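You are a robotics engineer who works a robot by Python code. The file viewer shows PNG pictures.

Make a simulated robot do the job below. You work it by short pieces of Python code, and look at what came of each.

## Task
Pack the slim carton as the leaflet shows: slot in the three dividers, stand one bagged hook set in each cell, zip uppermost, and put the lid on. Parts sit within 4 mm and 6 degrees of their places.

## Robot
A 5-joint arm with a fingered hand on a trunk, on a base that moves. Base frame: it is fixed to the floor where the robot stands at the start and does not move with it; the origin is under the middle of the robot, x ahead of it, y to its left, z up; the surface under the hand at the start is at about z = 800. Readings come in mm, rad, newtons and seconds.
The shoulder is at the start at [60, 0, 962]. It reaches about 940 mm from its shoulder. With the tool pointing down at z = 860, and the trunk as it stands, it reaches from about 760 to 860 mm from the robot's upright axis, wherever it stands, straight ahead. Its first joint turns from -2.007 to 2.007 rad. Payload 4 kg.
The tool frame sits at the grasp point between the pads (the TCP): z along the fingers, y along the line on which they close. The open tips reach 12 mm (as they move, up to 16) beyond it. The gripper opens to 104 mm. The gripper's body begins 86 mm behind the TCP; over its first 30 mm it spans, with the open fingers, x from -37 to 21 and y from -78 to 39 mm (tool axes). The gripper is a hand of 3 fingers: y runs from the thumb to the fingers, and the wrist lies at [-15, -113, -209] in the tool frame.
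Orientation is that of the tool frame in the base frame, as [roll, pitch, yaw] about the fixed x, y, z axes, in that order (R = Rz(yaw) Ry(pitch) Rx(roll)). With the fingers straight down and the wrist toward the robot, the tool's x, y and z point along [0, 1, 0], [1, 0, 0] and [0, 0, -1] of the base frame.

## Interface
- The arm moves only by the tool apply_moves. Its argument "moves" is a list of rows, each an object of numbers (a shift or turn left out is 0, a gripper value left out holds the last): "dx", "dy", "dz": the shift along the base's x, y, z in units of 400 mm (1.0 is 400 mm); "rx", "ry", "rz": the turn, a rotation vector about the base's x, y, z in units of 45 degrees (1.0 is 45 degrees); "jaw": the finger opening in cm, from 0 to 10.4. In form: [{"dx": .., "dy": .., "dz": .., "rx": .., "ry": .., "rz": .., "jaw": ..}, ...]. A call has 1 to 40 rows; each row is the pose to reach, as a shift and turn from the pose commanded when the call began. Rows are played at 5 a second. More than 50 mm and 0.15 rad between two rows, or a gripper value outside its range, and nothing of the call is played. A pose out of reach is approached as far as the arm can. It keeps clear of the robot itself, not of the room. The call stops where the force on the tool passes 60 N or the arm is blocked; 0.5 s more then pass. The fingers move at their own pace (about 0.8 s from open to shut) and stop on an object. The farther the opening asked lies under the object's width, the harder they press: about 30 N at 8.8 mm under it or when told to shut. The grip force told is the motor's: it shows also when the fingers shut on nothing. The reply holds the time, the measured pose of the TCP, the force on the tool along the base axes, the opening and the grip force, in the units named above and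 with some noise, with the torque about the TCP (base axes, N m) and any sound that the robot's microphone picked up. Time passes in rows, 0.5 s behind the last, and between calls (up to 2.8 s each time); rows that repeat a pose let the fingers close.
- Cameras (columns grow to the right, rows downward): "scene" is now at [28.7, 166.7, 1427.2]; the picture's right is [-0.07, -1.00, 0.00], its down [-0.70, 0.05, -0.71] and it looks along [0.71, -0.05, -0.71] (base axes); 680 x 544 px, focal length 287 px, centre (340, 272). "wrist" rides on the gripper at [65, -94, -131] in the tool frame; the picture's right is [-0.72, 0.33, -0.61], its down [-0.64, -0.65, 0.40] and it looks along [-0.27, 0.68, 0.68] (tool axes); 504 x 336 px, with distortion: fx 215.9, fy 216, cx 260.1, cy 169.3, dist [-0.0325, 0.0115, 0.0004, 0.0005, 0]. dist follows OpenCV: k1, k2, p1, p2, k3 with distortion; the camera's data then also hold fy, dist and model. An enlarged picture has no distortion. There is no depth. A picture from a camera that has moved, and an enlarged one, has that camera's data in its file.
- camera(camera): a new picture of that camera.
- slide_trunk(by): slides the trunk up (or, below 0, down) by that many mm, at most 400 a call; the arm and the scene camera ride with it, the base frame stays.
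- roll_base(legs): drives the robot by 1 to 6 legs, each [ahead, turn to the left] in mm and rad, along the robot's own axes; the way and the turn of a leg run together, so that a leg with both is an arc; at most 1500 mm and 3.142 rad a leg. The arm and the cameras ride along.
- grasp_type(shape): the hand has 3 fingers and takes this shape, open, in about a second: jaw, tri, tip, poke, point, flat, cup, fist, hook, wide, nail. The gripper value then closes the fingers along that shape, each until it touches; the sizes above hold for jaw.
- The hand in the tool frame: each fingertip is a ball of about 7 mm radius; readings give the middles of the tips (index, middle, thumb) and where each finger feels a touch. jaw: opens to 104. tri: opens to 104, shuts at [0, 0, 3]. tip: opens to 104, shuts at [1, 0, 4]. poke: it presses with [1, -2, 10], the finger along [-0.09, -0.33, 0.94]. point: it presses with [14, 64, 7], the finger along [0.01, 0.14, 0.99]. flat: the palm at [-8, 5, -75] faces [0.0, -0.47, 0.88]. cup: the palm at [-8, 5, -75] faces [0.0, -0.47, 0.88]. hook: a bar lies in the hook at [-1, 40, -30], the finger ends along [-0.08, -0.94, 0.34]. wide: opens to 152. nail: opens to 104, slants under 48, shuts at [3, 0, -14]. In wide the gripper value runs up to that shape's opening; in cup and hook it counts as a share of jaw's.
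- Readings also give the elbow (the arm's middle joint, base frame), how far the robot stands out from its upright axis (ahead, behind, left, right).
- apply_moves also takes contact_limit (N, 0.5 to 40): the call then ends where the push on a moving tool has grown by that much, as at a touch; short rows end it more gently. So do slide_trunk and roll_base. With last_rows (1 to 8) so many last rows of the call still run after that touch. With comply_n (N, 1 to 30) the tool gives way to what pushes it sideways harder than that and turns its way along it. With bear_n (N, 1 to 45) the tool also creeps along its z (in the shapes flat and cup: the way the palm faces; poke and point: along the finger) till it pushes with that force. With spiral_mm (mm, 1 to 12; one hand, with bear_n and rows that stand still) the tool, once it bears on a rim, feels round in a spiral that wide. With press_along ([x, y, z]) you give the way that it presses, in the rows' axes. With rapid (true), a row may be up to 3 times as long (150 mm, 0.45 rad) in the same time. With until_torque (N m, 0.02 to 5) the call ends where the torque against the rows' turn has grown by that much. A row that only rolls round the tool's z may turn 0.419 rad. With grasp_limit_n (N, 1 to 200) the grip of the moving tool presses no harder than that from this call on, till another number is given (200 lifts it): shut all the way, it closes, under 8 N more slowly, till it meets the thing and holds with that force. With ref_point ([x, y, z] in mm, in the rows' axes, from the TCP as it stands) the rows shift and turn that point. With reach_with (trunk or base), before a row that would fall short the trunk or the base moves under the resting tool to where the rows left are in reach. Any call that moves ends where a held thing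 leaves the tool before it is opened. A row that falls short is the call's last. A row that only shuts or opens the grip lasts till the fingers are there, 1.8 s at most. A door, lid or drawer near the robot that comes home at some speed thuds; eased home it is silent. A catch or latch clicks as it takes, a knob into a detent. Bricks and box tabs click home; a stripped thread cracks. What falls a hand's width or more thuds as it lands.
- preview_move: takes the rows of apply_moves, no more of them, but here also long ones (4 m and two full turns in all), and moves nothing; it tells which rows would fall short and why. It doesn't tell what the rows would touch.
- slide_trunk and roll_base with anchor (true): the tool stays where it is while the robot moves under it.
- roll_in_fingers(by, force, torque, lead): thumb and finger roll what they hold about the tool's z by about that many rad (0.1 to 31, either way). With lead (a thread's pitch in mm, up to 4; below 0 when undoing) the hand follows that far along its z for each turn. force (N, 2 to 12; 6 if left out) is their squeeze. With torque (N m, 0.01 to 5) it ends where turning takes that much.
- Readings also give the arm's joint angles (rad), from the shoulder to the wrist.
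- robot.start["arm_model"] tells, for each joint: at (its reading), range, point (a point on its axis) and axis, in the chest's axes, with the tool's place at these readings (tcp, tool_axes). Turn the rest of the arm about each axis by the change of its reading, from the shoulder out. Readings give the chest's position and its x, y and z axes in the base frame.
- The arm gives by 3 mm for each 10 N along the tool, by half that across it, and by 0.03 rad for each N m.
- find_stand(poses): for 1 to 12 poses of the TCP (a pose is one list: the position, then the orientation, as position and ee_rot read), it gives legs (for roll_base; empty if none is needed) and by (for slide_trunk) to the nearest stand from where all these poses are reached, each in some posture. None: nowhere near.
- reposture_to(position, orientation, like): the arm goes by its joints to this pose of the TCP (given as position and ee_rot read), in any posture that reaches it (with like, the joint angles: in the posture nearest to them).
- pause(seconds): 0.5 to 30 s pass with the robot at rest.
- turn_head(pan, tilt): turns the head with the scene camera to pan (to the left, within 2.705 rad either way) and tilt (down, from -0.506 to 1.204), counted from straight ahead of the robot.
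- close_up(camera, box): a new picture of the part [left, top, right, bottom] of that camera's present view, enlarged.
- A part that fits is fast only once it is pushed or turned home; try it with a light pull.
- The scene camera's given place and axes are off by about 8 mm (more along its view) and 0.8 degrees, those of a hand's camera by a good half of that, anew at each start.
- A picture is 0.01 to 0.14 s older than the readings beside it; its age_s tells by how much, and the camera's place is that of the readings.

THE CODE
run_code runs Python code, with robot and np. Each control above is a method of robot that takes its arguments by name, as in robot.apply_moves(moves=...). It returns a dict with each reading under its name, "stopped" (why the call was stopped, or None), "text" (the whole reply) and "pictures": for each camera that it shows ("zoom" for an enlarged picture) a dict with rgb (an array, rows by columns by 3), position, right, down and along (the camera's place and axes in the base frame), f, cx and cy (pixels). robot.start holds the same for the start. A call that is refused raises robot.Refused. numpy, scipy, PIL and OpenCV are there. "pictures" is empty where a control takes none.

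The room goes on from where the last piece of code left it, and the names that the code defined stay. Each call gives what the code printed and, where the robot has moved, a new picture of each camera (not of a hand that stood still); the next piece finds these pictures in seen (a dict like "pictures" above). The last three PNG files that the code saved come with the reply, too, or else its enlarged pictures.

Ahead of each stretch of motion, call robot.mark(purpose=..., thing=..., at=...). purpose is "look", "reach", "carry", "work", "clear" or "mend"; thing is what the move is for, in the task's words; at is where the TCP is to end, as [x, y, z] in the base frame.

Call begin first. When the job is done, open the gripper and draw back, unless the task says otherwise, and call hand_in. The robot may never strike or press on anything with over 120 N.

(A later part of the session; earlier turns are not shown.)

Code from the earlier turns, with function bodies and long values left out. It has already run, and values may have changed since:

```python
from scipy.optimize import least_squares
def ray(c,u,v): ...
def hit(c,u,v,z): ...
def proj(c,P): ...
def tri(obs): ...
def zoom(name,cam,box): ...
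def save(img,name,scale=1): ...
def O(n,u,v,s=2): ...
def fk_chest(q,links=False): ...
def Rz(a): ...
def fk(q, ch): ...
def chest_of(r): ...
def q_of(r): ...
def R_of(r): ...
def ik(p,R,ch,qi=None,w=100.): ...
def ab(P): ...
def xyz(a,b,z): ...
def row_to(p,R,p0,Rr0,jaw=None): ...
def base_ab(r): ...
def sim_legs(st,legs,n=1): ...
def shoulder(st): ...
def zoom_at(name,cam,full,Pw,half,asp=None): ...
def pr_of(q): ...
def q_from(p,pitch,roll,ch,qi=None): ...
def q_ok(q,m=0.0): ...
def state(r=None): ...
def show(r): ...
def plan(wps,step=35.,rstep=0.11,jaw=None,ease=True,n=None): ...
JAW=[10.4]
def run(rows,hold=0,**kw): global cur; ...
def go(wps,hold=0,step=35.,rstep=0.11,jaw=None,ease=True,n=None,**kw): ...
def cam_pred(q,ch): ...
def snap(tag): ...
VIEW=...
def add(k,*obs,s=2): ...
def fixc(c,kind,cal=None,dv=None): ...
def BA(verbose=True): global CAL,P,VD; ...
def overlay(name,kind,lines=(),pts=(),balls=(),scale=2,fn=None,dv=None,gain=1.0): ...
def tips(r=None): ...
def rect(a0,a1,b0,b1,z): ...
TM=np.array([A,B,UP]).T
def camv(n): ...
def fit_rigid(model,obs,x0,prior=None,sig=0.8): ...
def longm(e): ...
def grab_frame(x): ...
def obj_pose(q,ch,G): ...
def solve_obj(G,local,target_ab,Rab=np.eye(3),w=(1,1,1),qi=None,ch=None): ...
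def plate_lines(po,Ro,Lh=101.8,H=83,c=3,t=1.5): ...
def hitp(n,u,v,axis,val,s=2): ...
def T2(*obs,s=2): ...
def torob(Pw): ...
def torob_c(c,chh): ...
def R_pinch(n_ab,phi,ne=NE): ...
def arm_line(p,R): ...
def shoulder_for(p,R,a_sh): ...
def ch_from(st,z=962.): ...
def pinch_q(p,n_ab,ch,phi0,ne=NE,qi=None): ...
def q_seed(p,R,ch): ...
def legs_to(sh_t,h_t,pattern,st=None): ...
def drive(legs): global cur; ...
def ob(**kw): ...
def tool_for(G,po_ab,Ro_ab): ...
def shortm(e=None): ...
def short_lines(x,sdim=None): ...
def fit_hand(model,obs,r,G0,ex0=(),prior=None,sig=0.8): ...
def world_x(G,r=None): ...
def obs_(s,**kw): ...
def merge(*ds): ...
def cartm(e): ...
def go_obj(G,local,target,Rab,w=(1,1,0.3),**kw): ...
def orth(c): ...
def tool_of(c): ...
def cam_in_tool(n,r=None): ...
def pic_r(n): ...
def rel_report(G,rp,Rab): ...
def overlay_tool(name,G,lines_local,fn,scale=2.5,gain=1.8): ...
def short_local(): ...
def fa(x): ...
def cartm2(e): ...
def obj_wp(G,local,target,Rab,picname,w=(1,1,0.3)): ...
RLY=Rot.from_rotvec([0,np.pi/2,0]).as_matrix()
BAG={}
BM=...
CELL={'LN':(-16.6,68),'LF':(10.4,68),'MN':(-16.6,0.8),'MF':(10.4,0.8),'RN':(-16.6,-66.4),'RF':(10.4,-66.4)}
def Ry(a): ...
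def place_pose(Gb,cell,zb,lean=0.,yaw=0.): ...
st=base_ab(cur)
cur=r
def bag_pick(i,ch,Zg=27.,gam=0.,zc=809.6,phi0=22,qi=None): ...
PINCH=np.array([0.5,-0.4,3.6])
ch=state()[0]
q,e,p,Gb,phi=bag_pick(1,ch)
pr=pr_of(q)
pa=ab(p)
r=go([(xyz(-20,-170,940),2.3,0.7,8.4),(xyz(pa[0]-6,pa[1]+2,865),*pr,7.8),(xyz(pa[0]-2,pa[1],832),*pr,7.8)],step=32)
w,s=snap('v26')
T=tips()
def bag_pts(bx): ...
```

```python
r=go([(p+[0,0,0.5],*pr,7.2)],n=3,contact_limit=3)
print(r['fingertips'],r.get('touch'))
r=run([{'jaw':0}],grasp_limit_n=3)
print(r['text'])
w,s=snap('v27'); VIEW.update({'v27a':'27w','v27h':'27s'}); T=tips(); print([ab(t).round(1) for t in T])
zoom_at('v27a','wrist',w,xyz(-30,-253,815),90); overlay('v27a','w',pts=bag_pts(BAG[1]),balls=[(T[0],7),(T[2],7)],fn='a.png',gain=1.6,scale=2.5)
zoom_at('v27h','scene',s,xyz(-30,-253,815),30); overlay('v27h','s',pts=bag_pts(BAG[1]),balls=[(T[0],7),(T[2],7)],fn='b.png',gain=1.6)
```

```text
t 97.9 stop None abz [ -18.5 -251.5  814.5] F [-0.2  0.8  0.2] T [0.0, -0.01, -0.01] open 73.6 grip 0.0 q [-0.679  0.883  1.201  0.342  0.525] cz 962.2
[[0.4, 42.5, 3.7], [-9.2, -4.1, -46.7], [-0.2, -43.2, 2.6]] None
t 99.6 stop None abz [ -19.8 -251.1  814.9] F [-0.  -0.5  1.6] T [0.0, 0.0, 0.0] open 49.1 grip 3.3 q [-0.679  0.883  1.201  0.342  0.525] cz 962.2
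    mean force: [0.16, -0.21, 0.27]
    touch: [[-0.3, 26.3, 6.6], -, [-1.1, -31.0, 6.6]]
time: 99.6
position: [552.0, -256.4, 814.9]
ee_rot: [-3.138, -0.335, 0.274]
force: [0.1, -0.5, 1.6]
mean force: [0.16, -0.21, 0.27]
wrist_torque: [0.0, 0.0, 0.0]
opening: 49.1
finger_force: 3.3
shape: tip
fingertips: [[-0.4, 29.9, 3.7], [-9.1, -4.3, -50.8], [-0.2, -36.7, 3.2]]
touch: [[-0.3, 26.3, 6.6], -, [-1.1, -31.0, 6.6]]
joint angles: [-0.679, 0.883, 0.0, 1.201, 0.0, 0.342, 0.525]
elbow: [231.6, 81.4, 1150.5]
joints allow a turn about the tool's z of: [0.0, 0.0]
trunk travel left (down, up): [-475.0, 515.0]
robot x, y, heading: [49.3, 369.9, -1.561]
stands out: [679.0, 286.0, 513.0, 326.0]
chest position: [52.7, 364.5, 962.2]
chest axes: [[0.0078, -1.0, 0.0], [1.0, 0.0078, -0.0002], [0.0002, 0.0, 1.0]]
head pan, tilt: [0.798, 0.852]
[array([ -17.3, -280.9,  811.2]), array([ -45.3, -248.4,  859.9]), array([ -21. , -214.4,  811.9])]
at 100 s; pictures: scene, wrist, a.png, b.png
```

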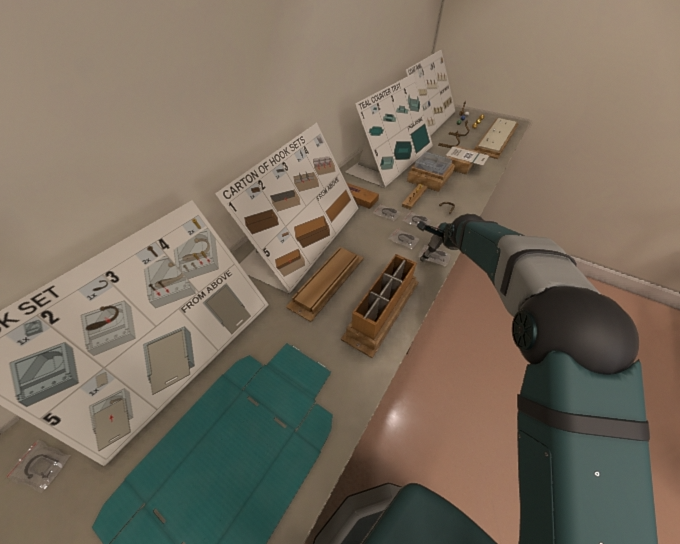

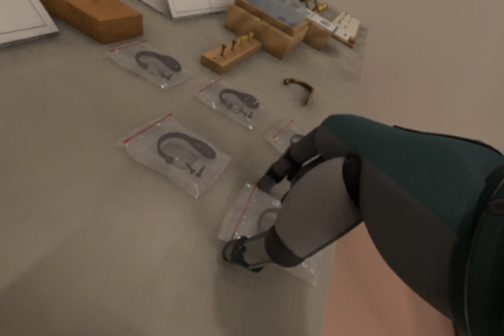

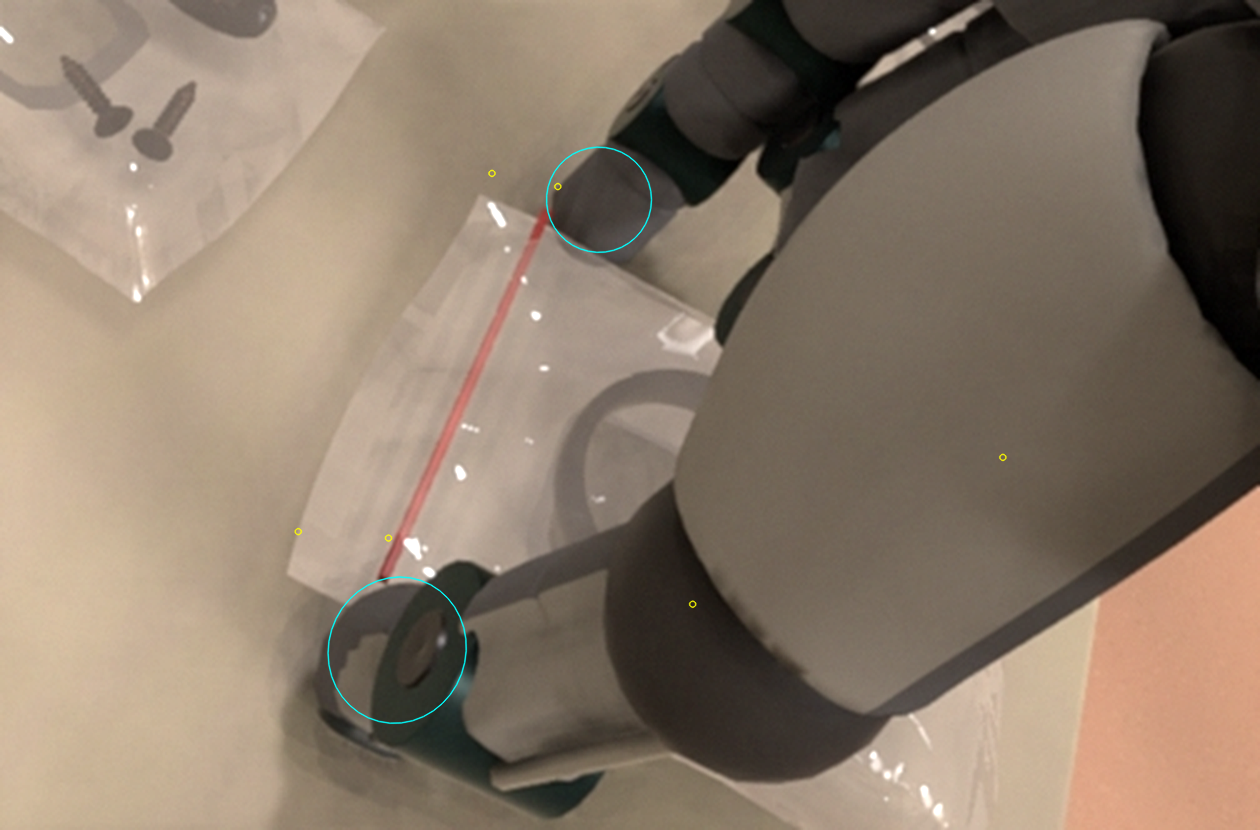

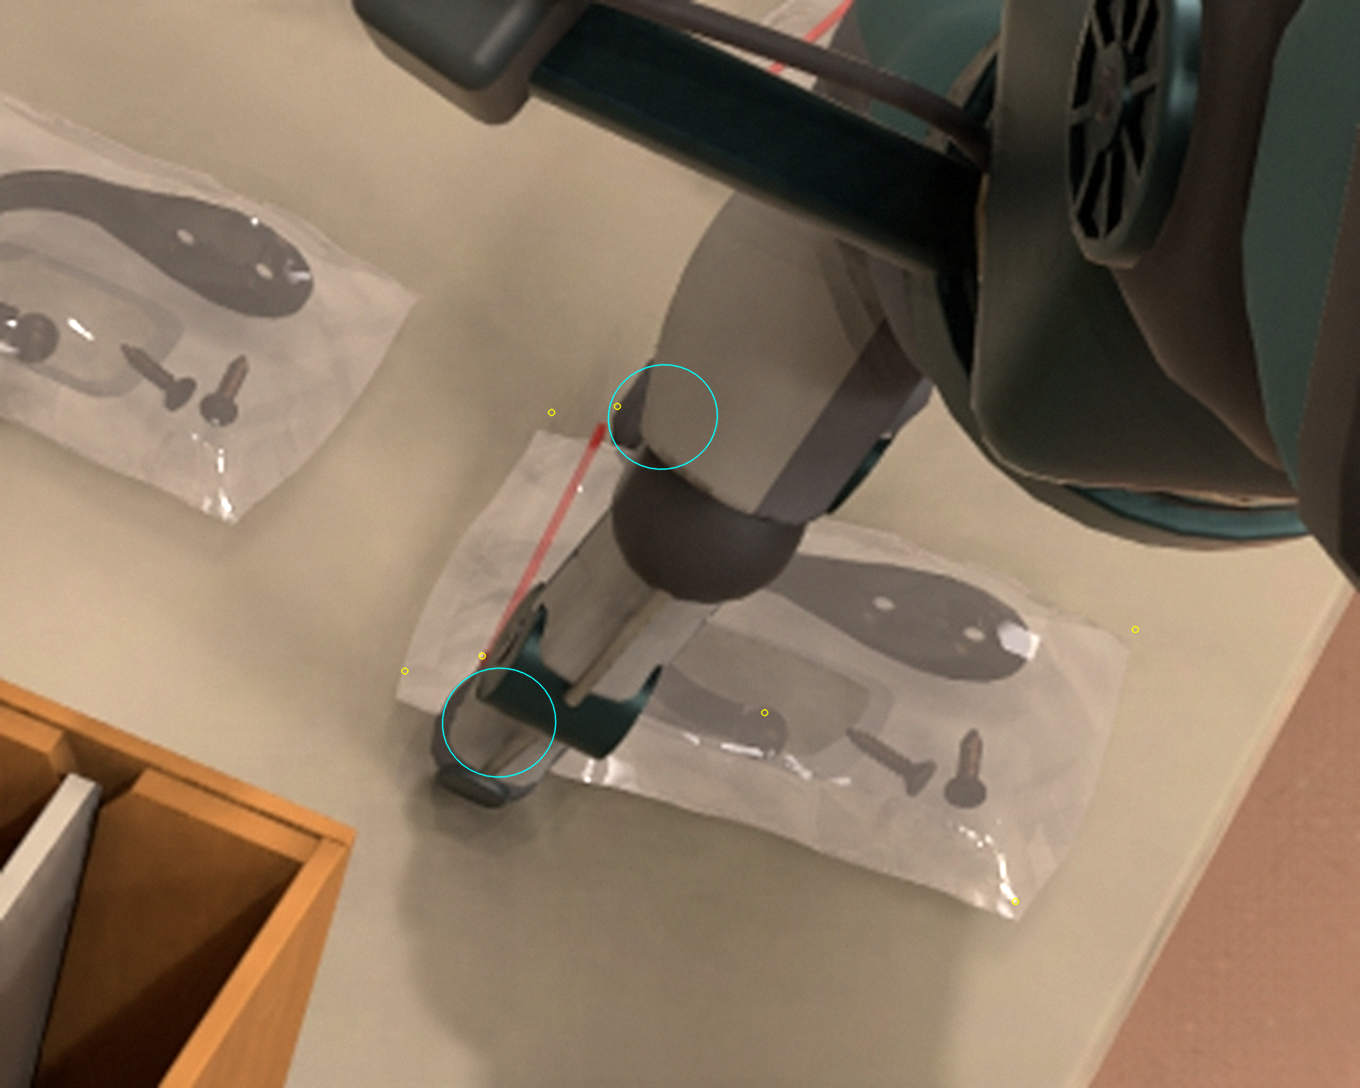

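```python
ch,q,p0,R=state(); pa=ab(p0)
r=run([{'jaw':6.6}])
r=go([(xyz(pa[0],pa[1]+1,pa[2]-6),*pr,6.6)],n=5,ease=False,contact_limit=1.5)
print(r['fingertips'],r.get('touch'),[ab(t).round(1) for t in tips()],ab(state()[2]))
```

```text
t 100.8 stop None abz [ -19.8 -251.   814.4] F [ 0.1  0.2 -0.3] T [0.02, -0.03, -0.01] open 69.1 grip 0.0 q [-0.679  0.883  1.201  0.342  0.527] cz 962.2
    mean force: [-0.08, -0.1, 0.62]
t 102.0 stop stopped in row 4: the force on the tool changed by as much as was asked; the commanded pose now lies on the row's line, as far along as the tool got abz [ -19.7 -250.5  811.4] F [0.2 0.7 0.4] T [0.03, -0.05, 0.01] open 62.3 grip 3.4 q [-0.679  0.885  1.204  0.339  0.527] cz 962.2
    touch: [-, -, [-3.4, -40.2, 10.6]]
[[-0.8, 36.8, 3.4], [-8.5, -4.0, -49.5], [1.1, -38.6, 2.2]] [None, None, [-3.4, -40.2, 10.6]] [array([ -17.2, -287.2,  807.9]), array([ -44.2, -247.9,  855.3]), array([ -20.1, -211.8,  809.7])] [ -19.385 -250.359  812.291]
at 102 s; pictures: scene, wrist
```

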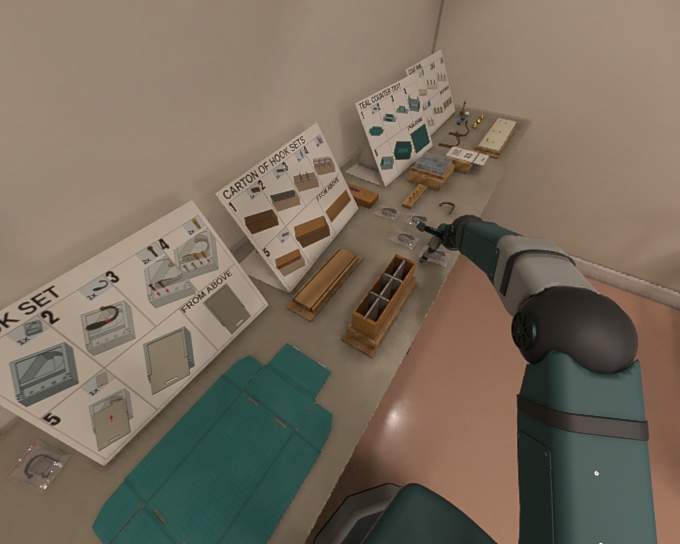

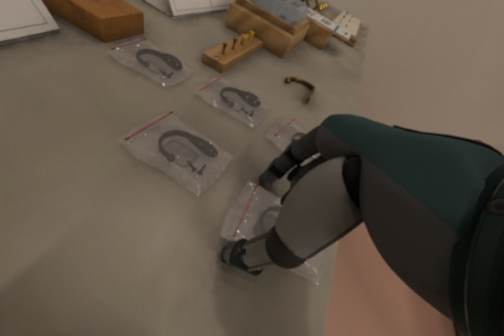

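```python
ch,q,p0,R=state(); pa=ab(p0)
r=run([{'dz':0.4/400,'jaw':6.4},{'dz':0.4/400,'jaw':0}],grasp_limit_n=3); print(r['fingertips'])
robot.mark(purpose='carry',thing='bagged hook set',at=list(xyz(10,68,935)))
if r.get('touch') and r['touch'][0] and r['touch'][2]:
    r=go([(xyz(pa[0],pa[1],pa[2]+30),*pr,0)],n=4,hold=2); print(r['fingertips'])
w,s=snap('v28'); VIEW.update({'v28a':'28w','v28h':'28s'}); T=tips(); print([ab(t).round(1) for t in T])
zoom_at('v28a','wrist',w,xyz(-30,-253,835),100); overlay('v28a','w',balls=[(T[0],7),(T[2],7)],fn='a.png',gain=1.6,scale=2.5)
zoom_at('v28h','scene',s,xyz(-30,-253,825),30); overlay('v28h','s',pts=bag_pts(BAG[1]),balls=[(T[0],7),(T[2],7)],fn='b.png',gain=1.6)
```

```text
t 102.9 stop None abz [ -20.5 -249.5  812.1] F [-0.   0.3  0.7] T [0.02, -0.02, 0.03] open 55.7 grip 3.4 q [-0.679  0.881  1.21   0.337  0.527] cz 962.2
    touch: [[-0.1, 28.6, 5.8], -, [-1.7, -33.5, 8.0]]
[[-0.2, 34.1, 3.8], [-9.1, -3.5, -48.3], [-0.3, -35.9, 3.6]]
t 104.8 stop stopped in row 6: the held thing left the tool; the commanded pose is now the measured one abz [ -18.1 -250.1  841.3] F [-0.4  0.7 -0.8] T [-0.01, 0.03, 0.01] open 30.6 grip 0.1 q [-0.681  0.846  1.187  0.393  0.52 ] cz 962.2
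    mean force: [-0.38, 0.29, -0.01]
    stopped in row 6: the held thing left the tool; the commanded pose is now the measured one
[[-0.4, 22.6, 3.8], [-8.7, -4.1, -46.6], [0.4, -24.2, 3.0]]
[array([ -15.8, -272.6,  837.6]), array([ -41.6, -247.4,  882.6]), array([ -18.2, -225.9,  838.6])]
at 106 s; pictures: scene, wrist, a.png, b.png
```

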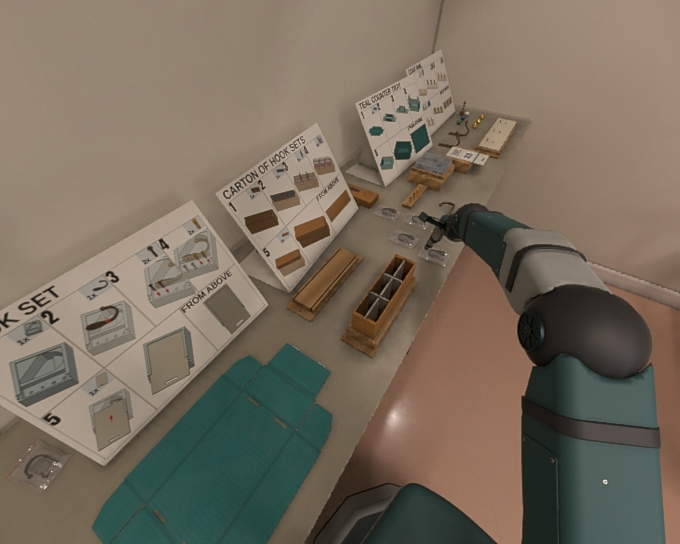

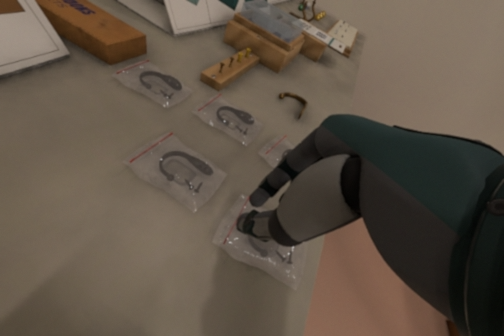

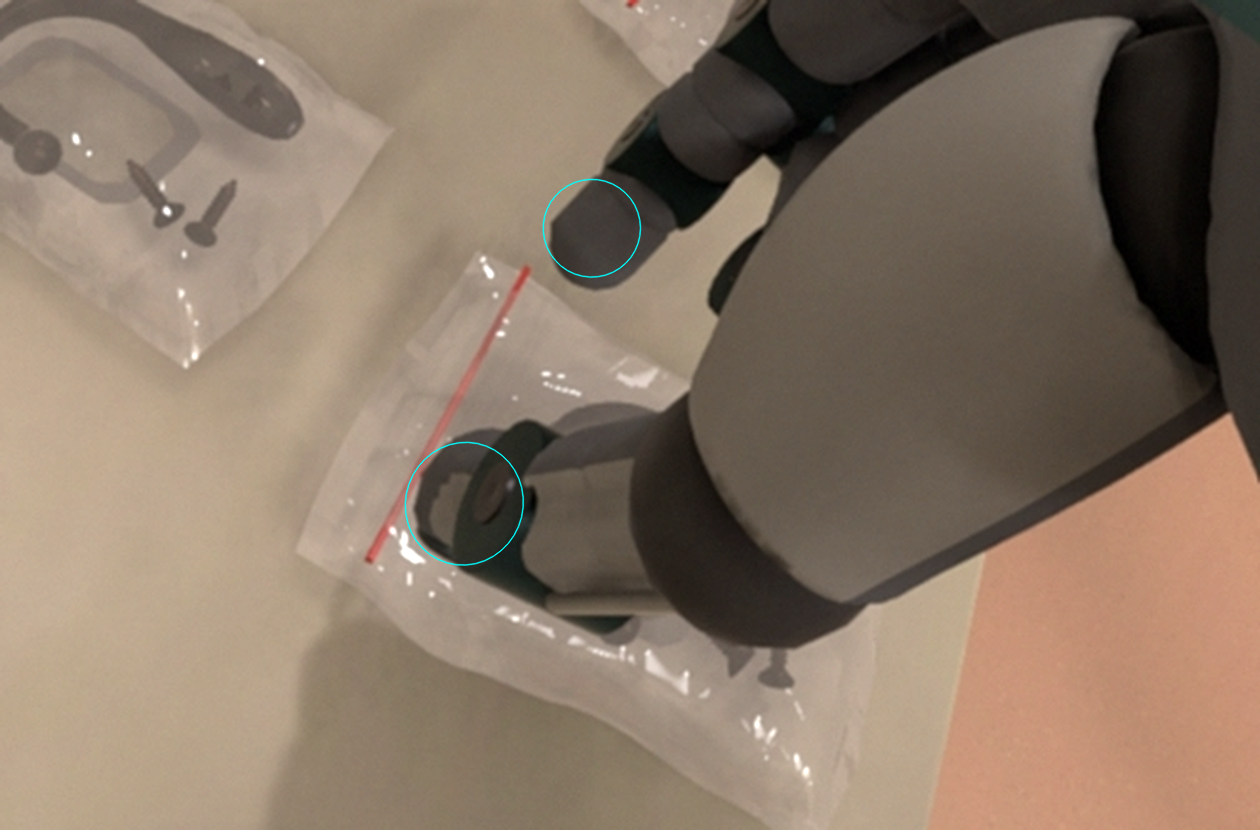

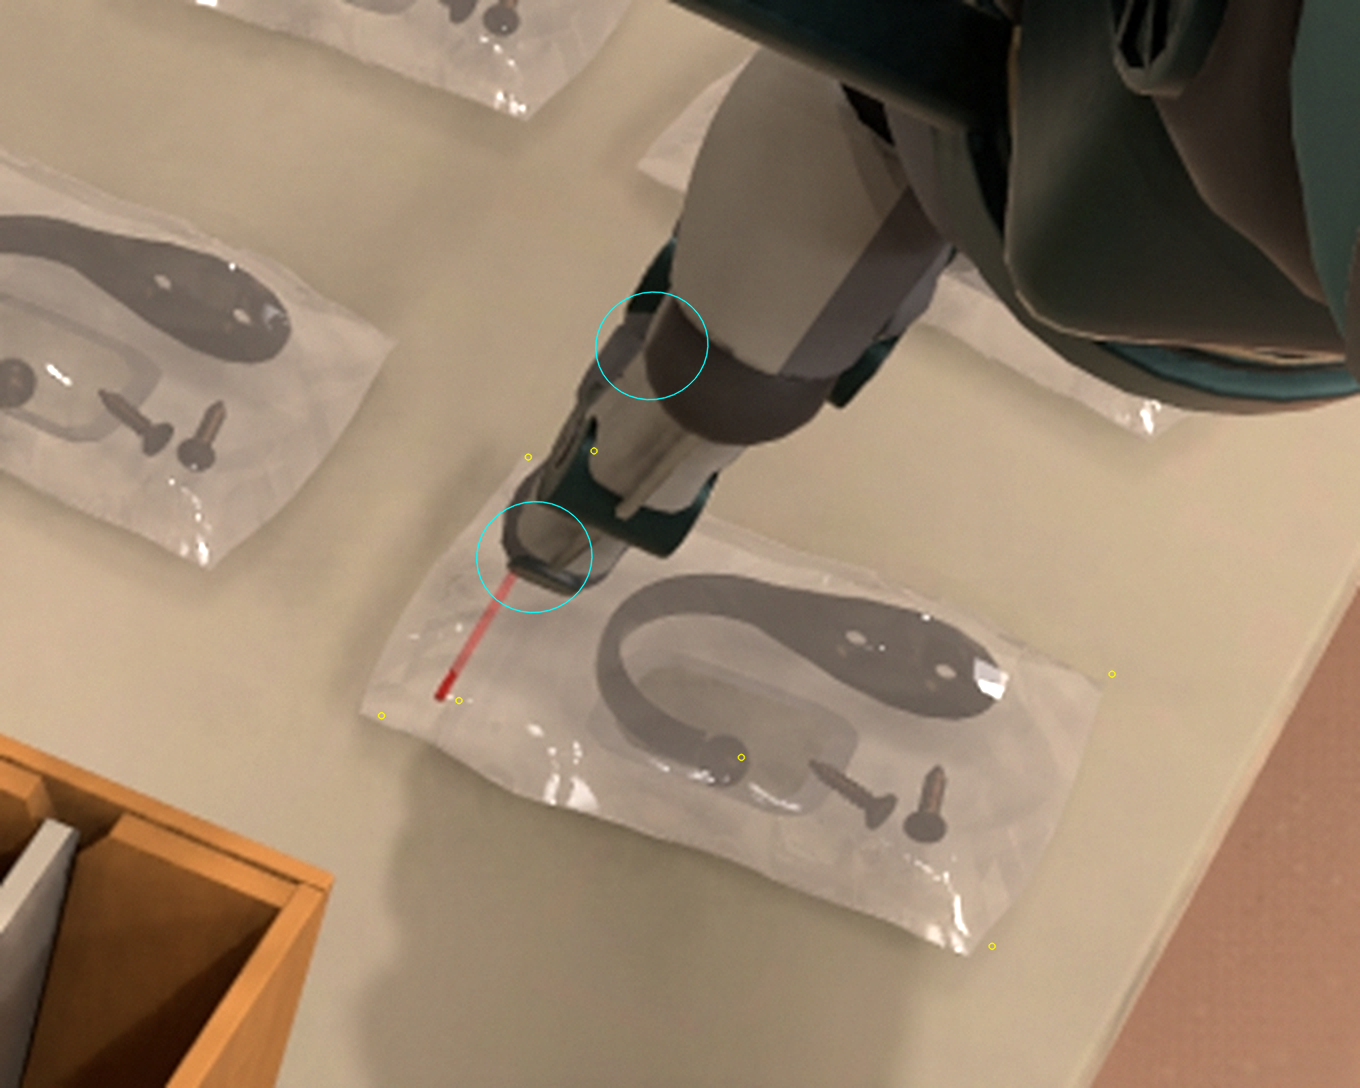

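```python
def fit_bag_flat(obs,x0,z=809.3):
    cams={n:camv(n) for k in obs for n,_,_ in obs[k]}
    def res(x): return np.concatenate([proj(cams[n],xyz(*(np.r_[x[:2],z]+Rz(x[2])@RLY@BM[k])))[0]-[u,v] for k in obs for n,u,v in obs[k]])
    s=least_squares(res,x0); print('bag',s.x[:2].round(1),np.degrees(s.x[2]).round(1),res(s.x).round(1)); return s.x
b_w=fit_bag_flat(obs_(2.5,zL=[('v28a',369,562)],zR=[('v28a',528,267)],tl=[('v28a',297,551)],tr=[('v28a',481,253)]),BAG[1])
b_s=fit_bag_flat(obs_(2,zL=[('v28h',440,698)],ball=[('v28h',721,760)],bl=[('v28h',968,956)],tl=[('v28h',361,711)],br=[('v28h',1103,682)]),BAG[1])
BAG[1]=(b_w+b_s)/2
ch=state()[0]; q,e,p,Gb,phi=bag_pick(1,ch,Zg=25); pr=pr_of(q); pa=ab(p); print(pa,phi)
robot.mark(purpose='mend',thing='bagged hook set',at=list(p))
r=go([(xyz(pa[0],pa[1],838),*pr,7.2)],n=1)
r=go([(xyz(pa[0],pa[1],812.9),*pr,7.2)],n=4,contact_limit=2)
print(r['fingertips'],ab(state()[2]))
r=run([{'jaw':0}],grasp_limit_n=4); r=run([{'jaw':0}]*2); print(r['fingertips'],r.get('touch'),[ab(t).round(1) for t in tips()])
```

```text
bag [ -43.4 -252.7] 0.9 [-0.2 -0.7  0.6  0.7  0.5  0.  -1.   0.3]
bag [ -43.2 -251.3] 1.5 [ 0.  -0.2  0.6  0.  -0.4 -1.4  1.1  0.3 -1.3  1.5]
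[ -20.068 -251.946  812.78 ] 21.043556656085155
t 106.4 stop None abz [ -20.2 -251.1  836.4] F [ 0.  -0.4  0.3] T [0.0, 0.01, -0.01] open 69.6 grip 0.1 q [-0.675  0.845  1.208  0.361  0.565] cz 962.2
t 107.8 stop None abz [ -20.5 -252.8  811.4] F [-0.1 -0.4  0.8] T [0.04, 0.04, 0.02] open 73.0 grip 0.0 q [-0.675  0.878  1.227  0.305  0.569] cz 962.2
    touch: [-, -, [-4.5, -47.7, 11.4]]
[[-0.1, 42.4, 4.0], [-8.7, -4.1, -46.6], [0.8, -43.2, 2.8]] [ -20.722 -252.126  812.456]
t 109.5 stop None abz [ -21.9 -251.6  813.2] F [ 0.4 -0.1  2.2] T [0.02, 0.02, -0.02] open 53.8 grip 3.9 q [-0.675  0.878  1.225  0.307  0.569] cz 962.2
    mean force: [0.06, 0.05, 0.75]
    touch: [[-0.5, 29.6, 6.0], -, [-1.0, -31.3, 6.5]]
t 110.0 stop None abz [ -21.8 -251.6  813.2] F [ 0.5 -0.2  1.6] T [0.05, -0.01, 0.01] open 53.0 grip 4.3 q [-0.675  0.878  1.225  0.309  0.569] cz 962.2
    mean force: [-0.04, -0.07, 1.68]
    touch: [[-0.7, 29.8, 5.8], -, [-1.1, -30.2, 7.3]]
[[0.4, 33.8, 3.9], [-9.8, -2.8, -54.0], [0.7, -33.8, 2.7]] [[-0.7, 29.8, 5.8], None, [-1.1, -30.2, 7.3]] [array([ -19.3, -285.3,  809.7]), array([ -50.4, -249.3,  860.1]), array([ -20.8, -217.7,  810.9])]
at 110 s; pictures: scene, wrist
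```

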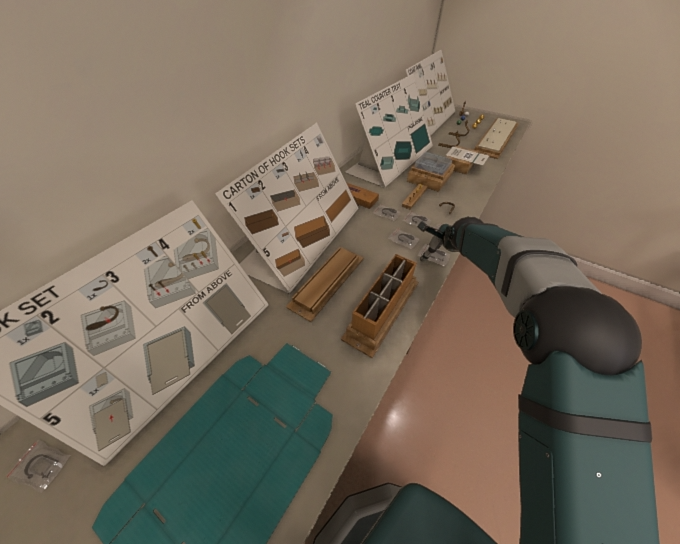

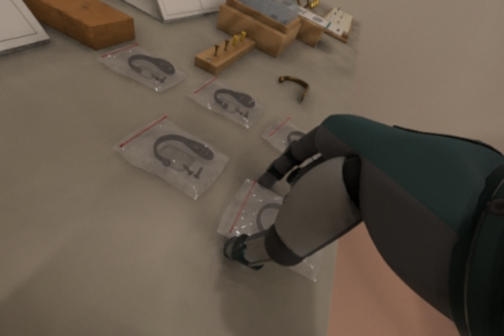

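```python
robot.mark(purpose='carry',thing='bagged hook set',at=list(xyz(10,68,935)))
ch,q,p0,R=state(); pa=ab(p0)
r=go([(xyz(pa[0]-1,pa[1],pa[2]+12),*pr,0)],n=6,ease=False,hold=2); print(r['fingertips'])
w,s=snap('v29'); VIEW.update({'v29a':'29w','v29h':'29s'}); T=tips(); print([ab(t).round(1) for t in T])
zoom_at('v29a','wrist',w,xyz(-30,-253,820),100); overlay('v29a','w',balls=[(T[0],7),(T[2],7)],fn='a.png',gain=1.6,scale=2.5)
zoom_at('v29h','scene',s,xyz(-30,-253,820),30); overlay('v29h','s',pts=bag_pts(BAG[1]),balls=[(T[0],7),(T[2],7)],fn='b.png',gain=1.6)
```

```text
t 112.1 stop None abz [ -21.  -253.1  824.3] F [ 0.7 -1.3  2.1] T [-0.01, 0.0, -0.01] open 35.4 grip 4.5 q [-0.674  0.859  1.223  0.328  0.569] cz 962.3
    mean force: [-0.47, -0.15, 0.92]
    touch: [[-0.7, 20.9, 6.2], -, [-0.9, -21.1, 5.6]]
[[0.7, 23.9, 4.2], [-9.5, -4.2, -54.9], [-0.7, -24.5, 3.3]]
[array([ -18.4, -276.9,  820.7]), array([ -49.7, -249.3,  872.1]), array([ -20.9, -228.6,  820.9])]
at 112 s; pictures: scene, wrist, a.png, b.png
```

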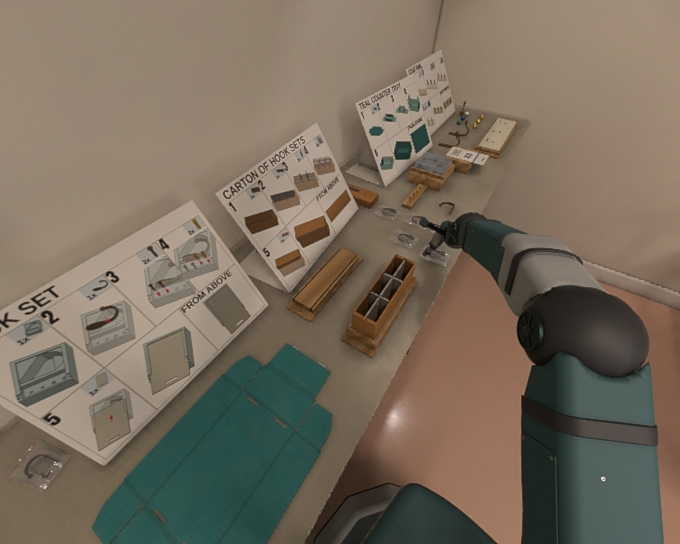

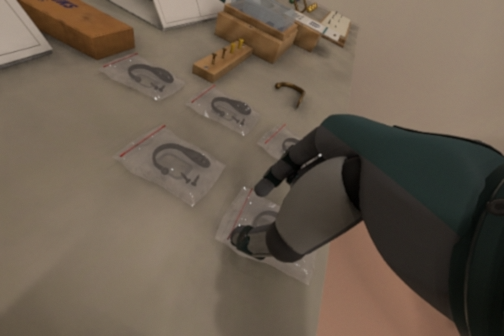

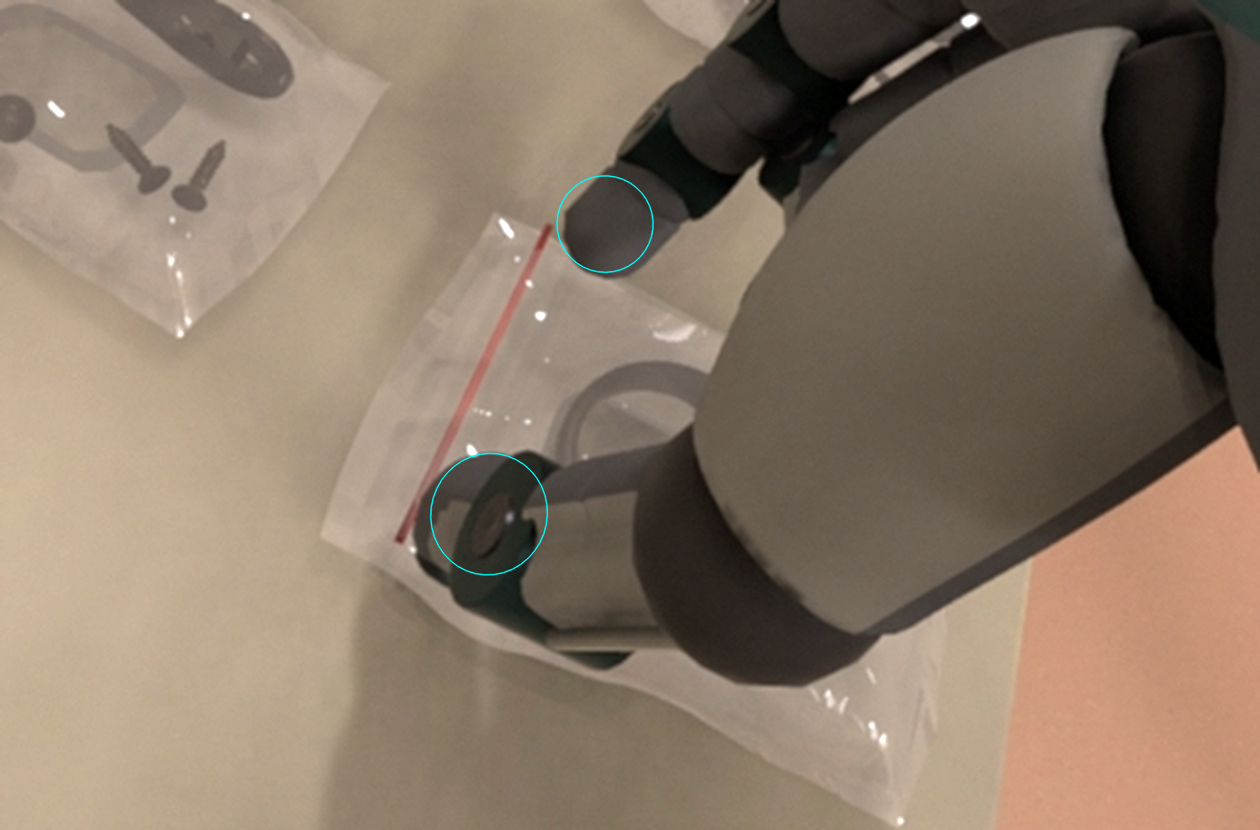

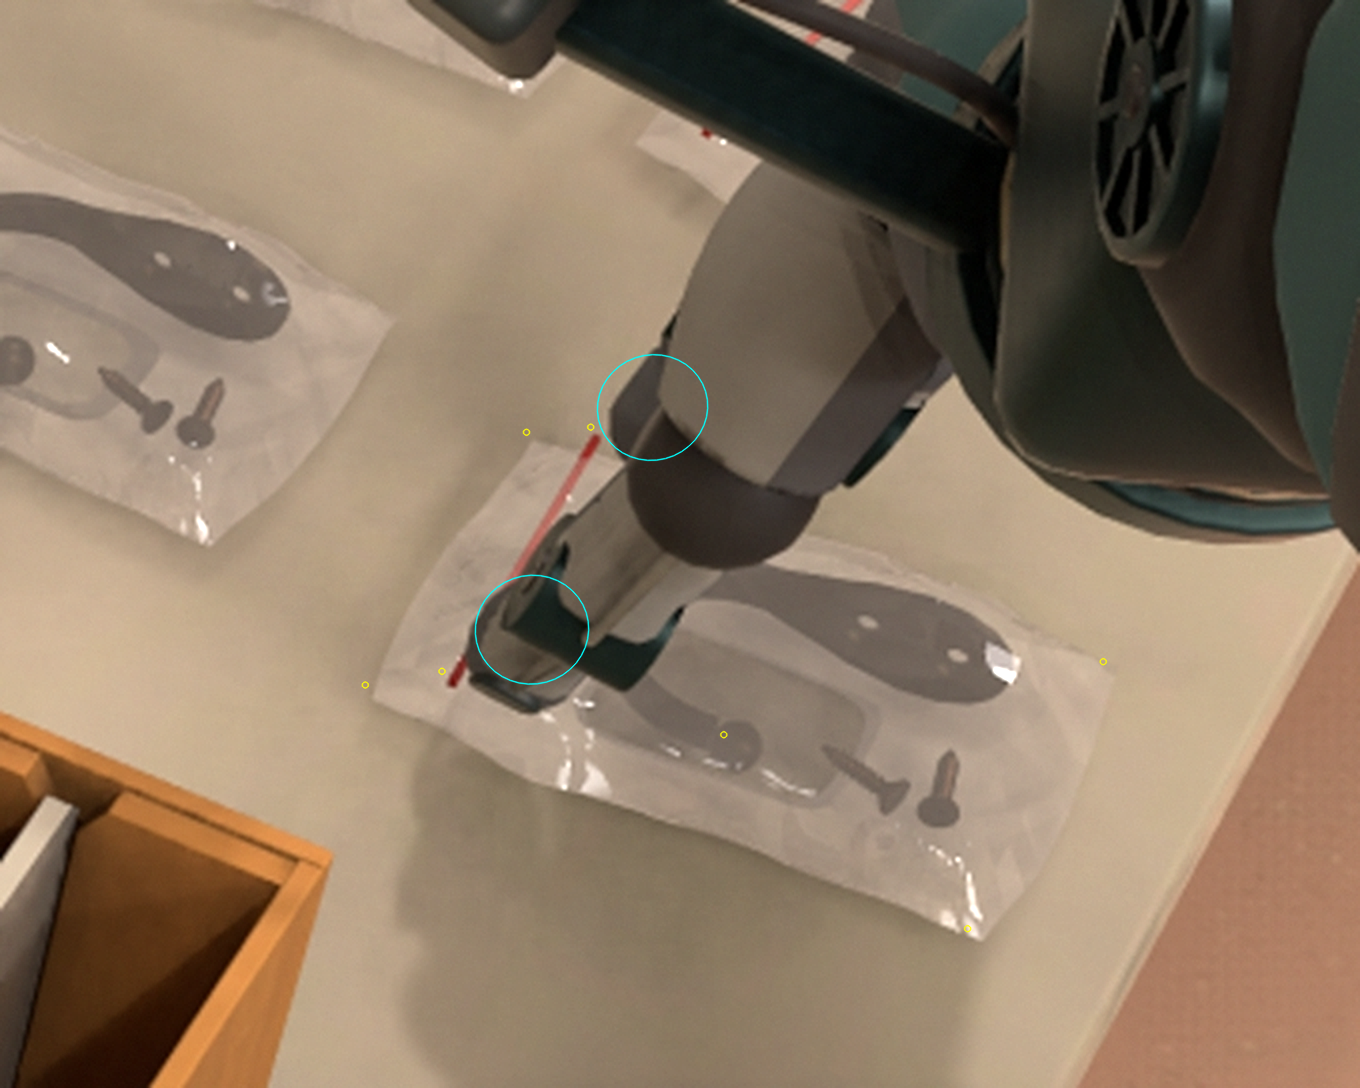

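```python
b_w=fit_bag_flat(obs_(2.5,zL=[('v29a',400,542)],zR=[('v29a',549,226)],tl=[('v29a',321,535)],tr=[('v29a',497,212)]),BAG[1])
b_s=fit_bag_flat(obs_(2,zL=[('v29h',452,686)],zR=[('v29h',597,436)],ball=[('v29h',735,746)],bl=[('v29h',981,940)],tl=[('v29h',374,700)],br=[('v29h',1116,674)]),BAG[1])
BAG[1]=(b_w+b_s)/2
ch=state()[0]; q,e,p,Gb,phi=bag_pick(1,ch,Zg=22); pr=pr_of(q); pa=ab(p); print(pa,phi)
robot.mark(purpose='mend',thing='bagged hook set',at=list(p))
r=go([(xyz(pa[0],pa[1],826),*pr,7.0)],n=1); 
if r['opening']<62: r=run([{'jaw':7.0}])
r=go([(xyz(pa[0],pa[1],809),*pr,7.0)],n=5,ease=False,contact_limit=3)
print(r['fingertips'],ab(state()[2]))
r=run([{'jaw':0}]*6,grasp_limit_n=12,bear_n=6,press_along=[0,0,-1]); print(r['text']); print([ab(t).round(1) for t in tips()])
```

```text
bag [ -43.7 -252.3] 1.3 [-0.4 -0.9  0.6 -0.1  0.5  0.2 -0.9  1.1]
bag [ -45.2 -250.6] 1.6 [ 0.2 -0.6  0.8  1.4 -0.1  0.6 -0.2  0.4  0.7 -0.6 -1.4 -1. ]
[ -24.172 -251.368  812.795] 20.566914636926082
t 112.8 stop None abz [ -23.9 -249.8  823.8] F [-0.9 -0.1 -0.1] T [0.01, 0.01, -0.01] open 42.4 grip 0.2 q [-0.674  0.853  1.234  0.325  0.567] cz 962.2
t 113.3 stop None abz [ -24.  -249.9  824.2] F [-0.5  0.1  0.1] T [0.01, -0.01, 0.0] open 71.6 grip 0.0 q [-0.674  0.853  1.234  0.325  0.567] cz 962.2
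    mean force: [-0.05, -0.05, 0.1]
t 114.9 stop stopped in row 5: the force on the tool changed by as much as was asked; the commanded pose now lies on the row's line, as far along as the tool got abz [ -25.6 -252.4  811.3] F [-0.4  0.3  0.5] T [0.04, 0.04, -0.03] open 71.9 grip 0.0 q [-0.67   0.878  1.223  0.316  0.557] cz 962.2
    touch: [-, -, [-4.4, -46.5, 11.1]]
[[0.6, 41.1, 3.5], [-8.4, -4.9, -46.6], [-0.6, -42.6, 3.5]] [ -24.774 -253.02   812.518]
t 117.3 stop None abz [ -25.9 -252.3  811.3] F [ 0.9 -0.1  6.8] T [0.04, -0.01, 0.01] open 51.5 grip 5.4 q [-0.67   0.876  1.229  0.307  0.557] cz 962.3
    mean force: [0.27, -0.1, 5.86]
    touch: [[-1.7, 29.0, 6.7], -, [-2.5, -33.3, 6.6]]
time: 117.3
position: [546.3, -258.9, 811.3]
ee_rot: [3.138, -0.36, 0.246]
force: [0.9, 0.1, 6.8]
mean force: [0.27, -0.1, 5.86]
wrist_torque: [0.04, -0.01, 0.01]
opening: 51.5
finger_force: 5.4
shape: tip
fingertips: [[0.0, 31.8, 4.1], [-9.2, -4.4, -54.3], [1.2, -34.8, 3.4]]
touch: [[-1.7, 29.0, 6.7], -, [-2.5, -33.3, 6.6]]
joint angles: [-0.67, 0.876, 0.0, 1.229, 0.0, 0.307, 0.557]
elbow: [232.3, 82.0, 1146.5]
joints allow a turn about the tool's z of: [0.0, 0.0]
trunk travel left (down, up): [-475.0, 515.0]
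robot x, y, heading: [49.3, 369.9, -1.561]
stands out: [682.0, 286.0, 508.0, 326.0]
chest position: [52.5, 364.9, 962.3]
chest axes: [[0.0078, -1.0, 0.0005], [1.0, 0.0078, 0.0001], [-0.0001, 0.0005, 1.0]]
head pan, tilt: [0.798, 0.852]
[array([ -23.6, -284. ,  807.6]), array([ -53.8, -248.4,  858.9]), array([ -24.5, -217.4,  808.4])]
at 117 s; pictures: scene, wrist
```

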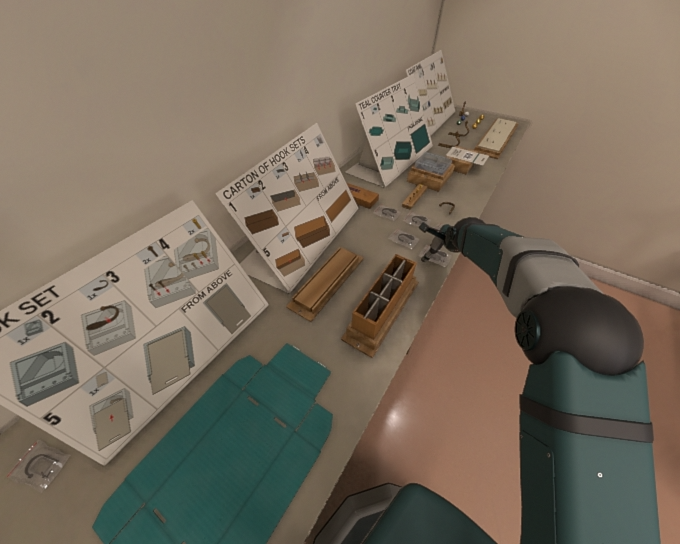

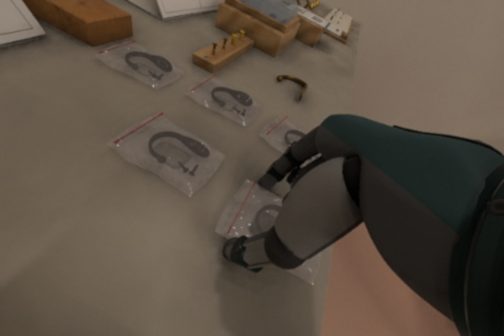

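```python
robot.mark(purpose='carry',thing='bagged hook set',at=list(xyz(10,68,935)))
ch,q,p0,R=state(); pa=ab(p0); pr=pr_of(q)
r=go([(xyz(pa[0],pa[1],pa[2]+12),*pr,0)],n=6,ease=False,hold=2); print(r['fingertips'])
w,s=snap('v30'); VIEW.update({'v30a':'30w','v30h':'30s'}); T=tips(); print([ab(t).round(1) for t in T])
zoom_at('v30a','wrist',w,xyz(-30,-253,820),100); overlay('v30a','w',balls=[(T[0],7),(T[2],7)],fn='a.png',gain=1.6,scale=2.5)
zoom_at('v30h','scene',s,xyz(-30,-253,820),30); overlay('v30h','s',pts=bag_pts(BAG[1]),balls=[(T[0],7),(T[2],7)],fn='b.png',gain=1.6)
```

```text
t 119.4 stop None abz [ -26.1 -253.2  822.1] F [-0.2 -0.2  2.1] T [0.0, 0.04, 0.03] open 35.6 grip 5.1 q [-0.67   0.862  1.225  0.328  0.555] cz 962.3
    mean force: [-0.24, -0.29, 1.28]
    touch: [[-0.3, 22.2, 7.0], -, [-1.2, -25.0, 5.4]]
[[0.8, 24.1, 3.4], [-8.8, -4.2, -53.2], [-0.6, -27.1, 3.6]]
[array([ -23.6, -277.3,  819.2]), array([ -53.1, -249.6,  868.9]), array([ -26.1, -226.1,  818.5])]
at 119 s; pictures: scene, wrist, a.png, b.png
```

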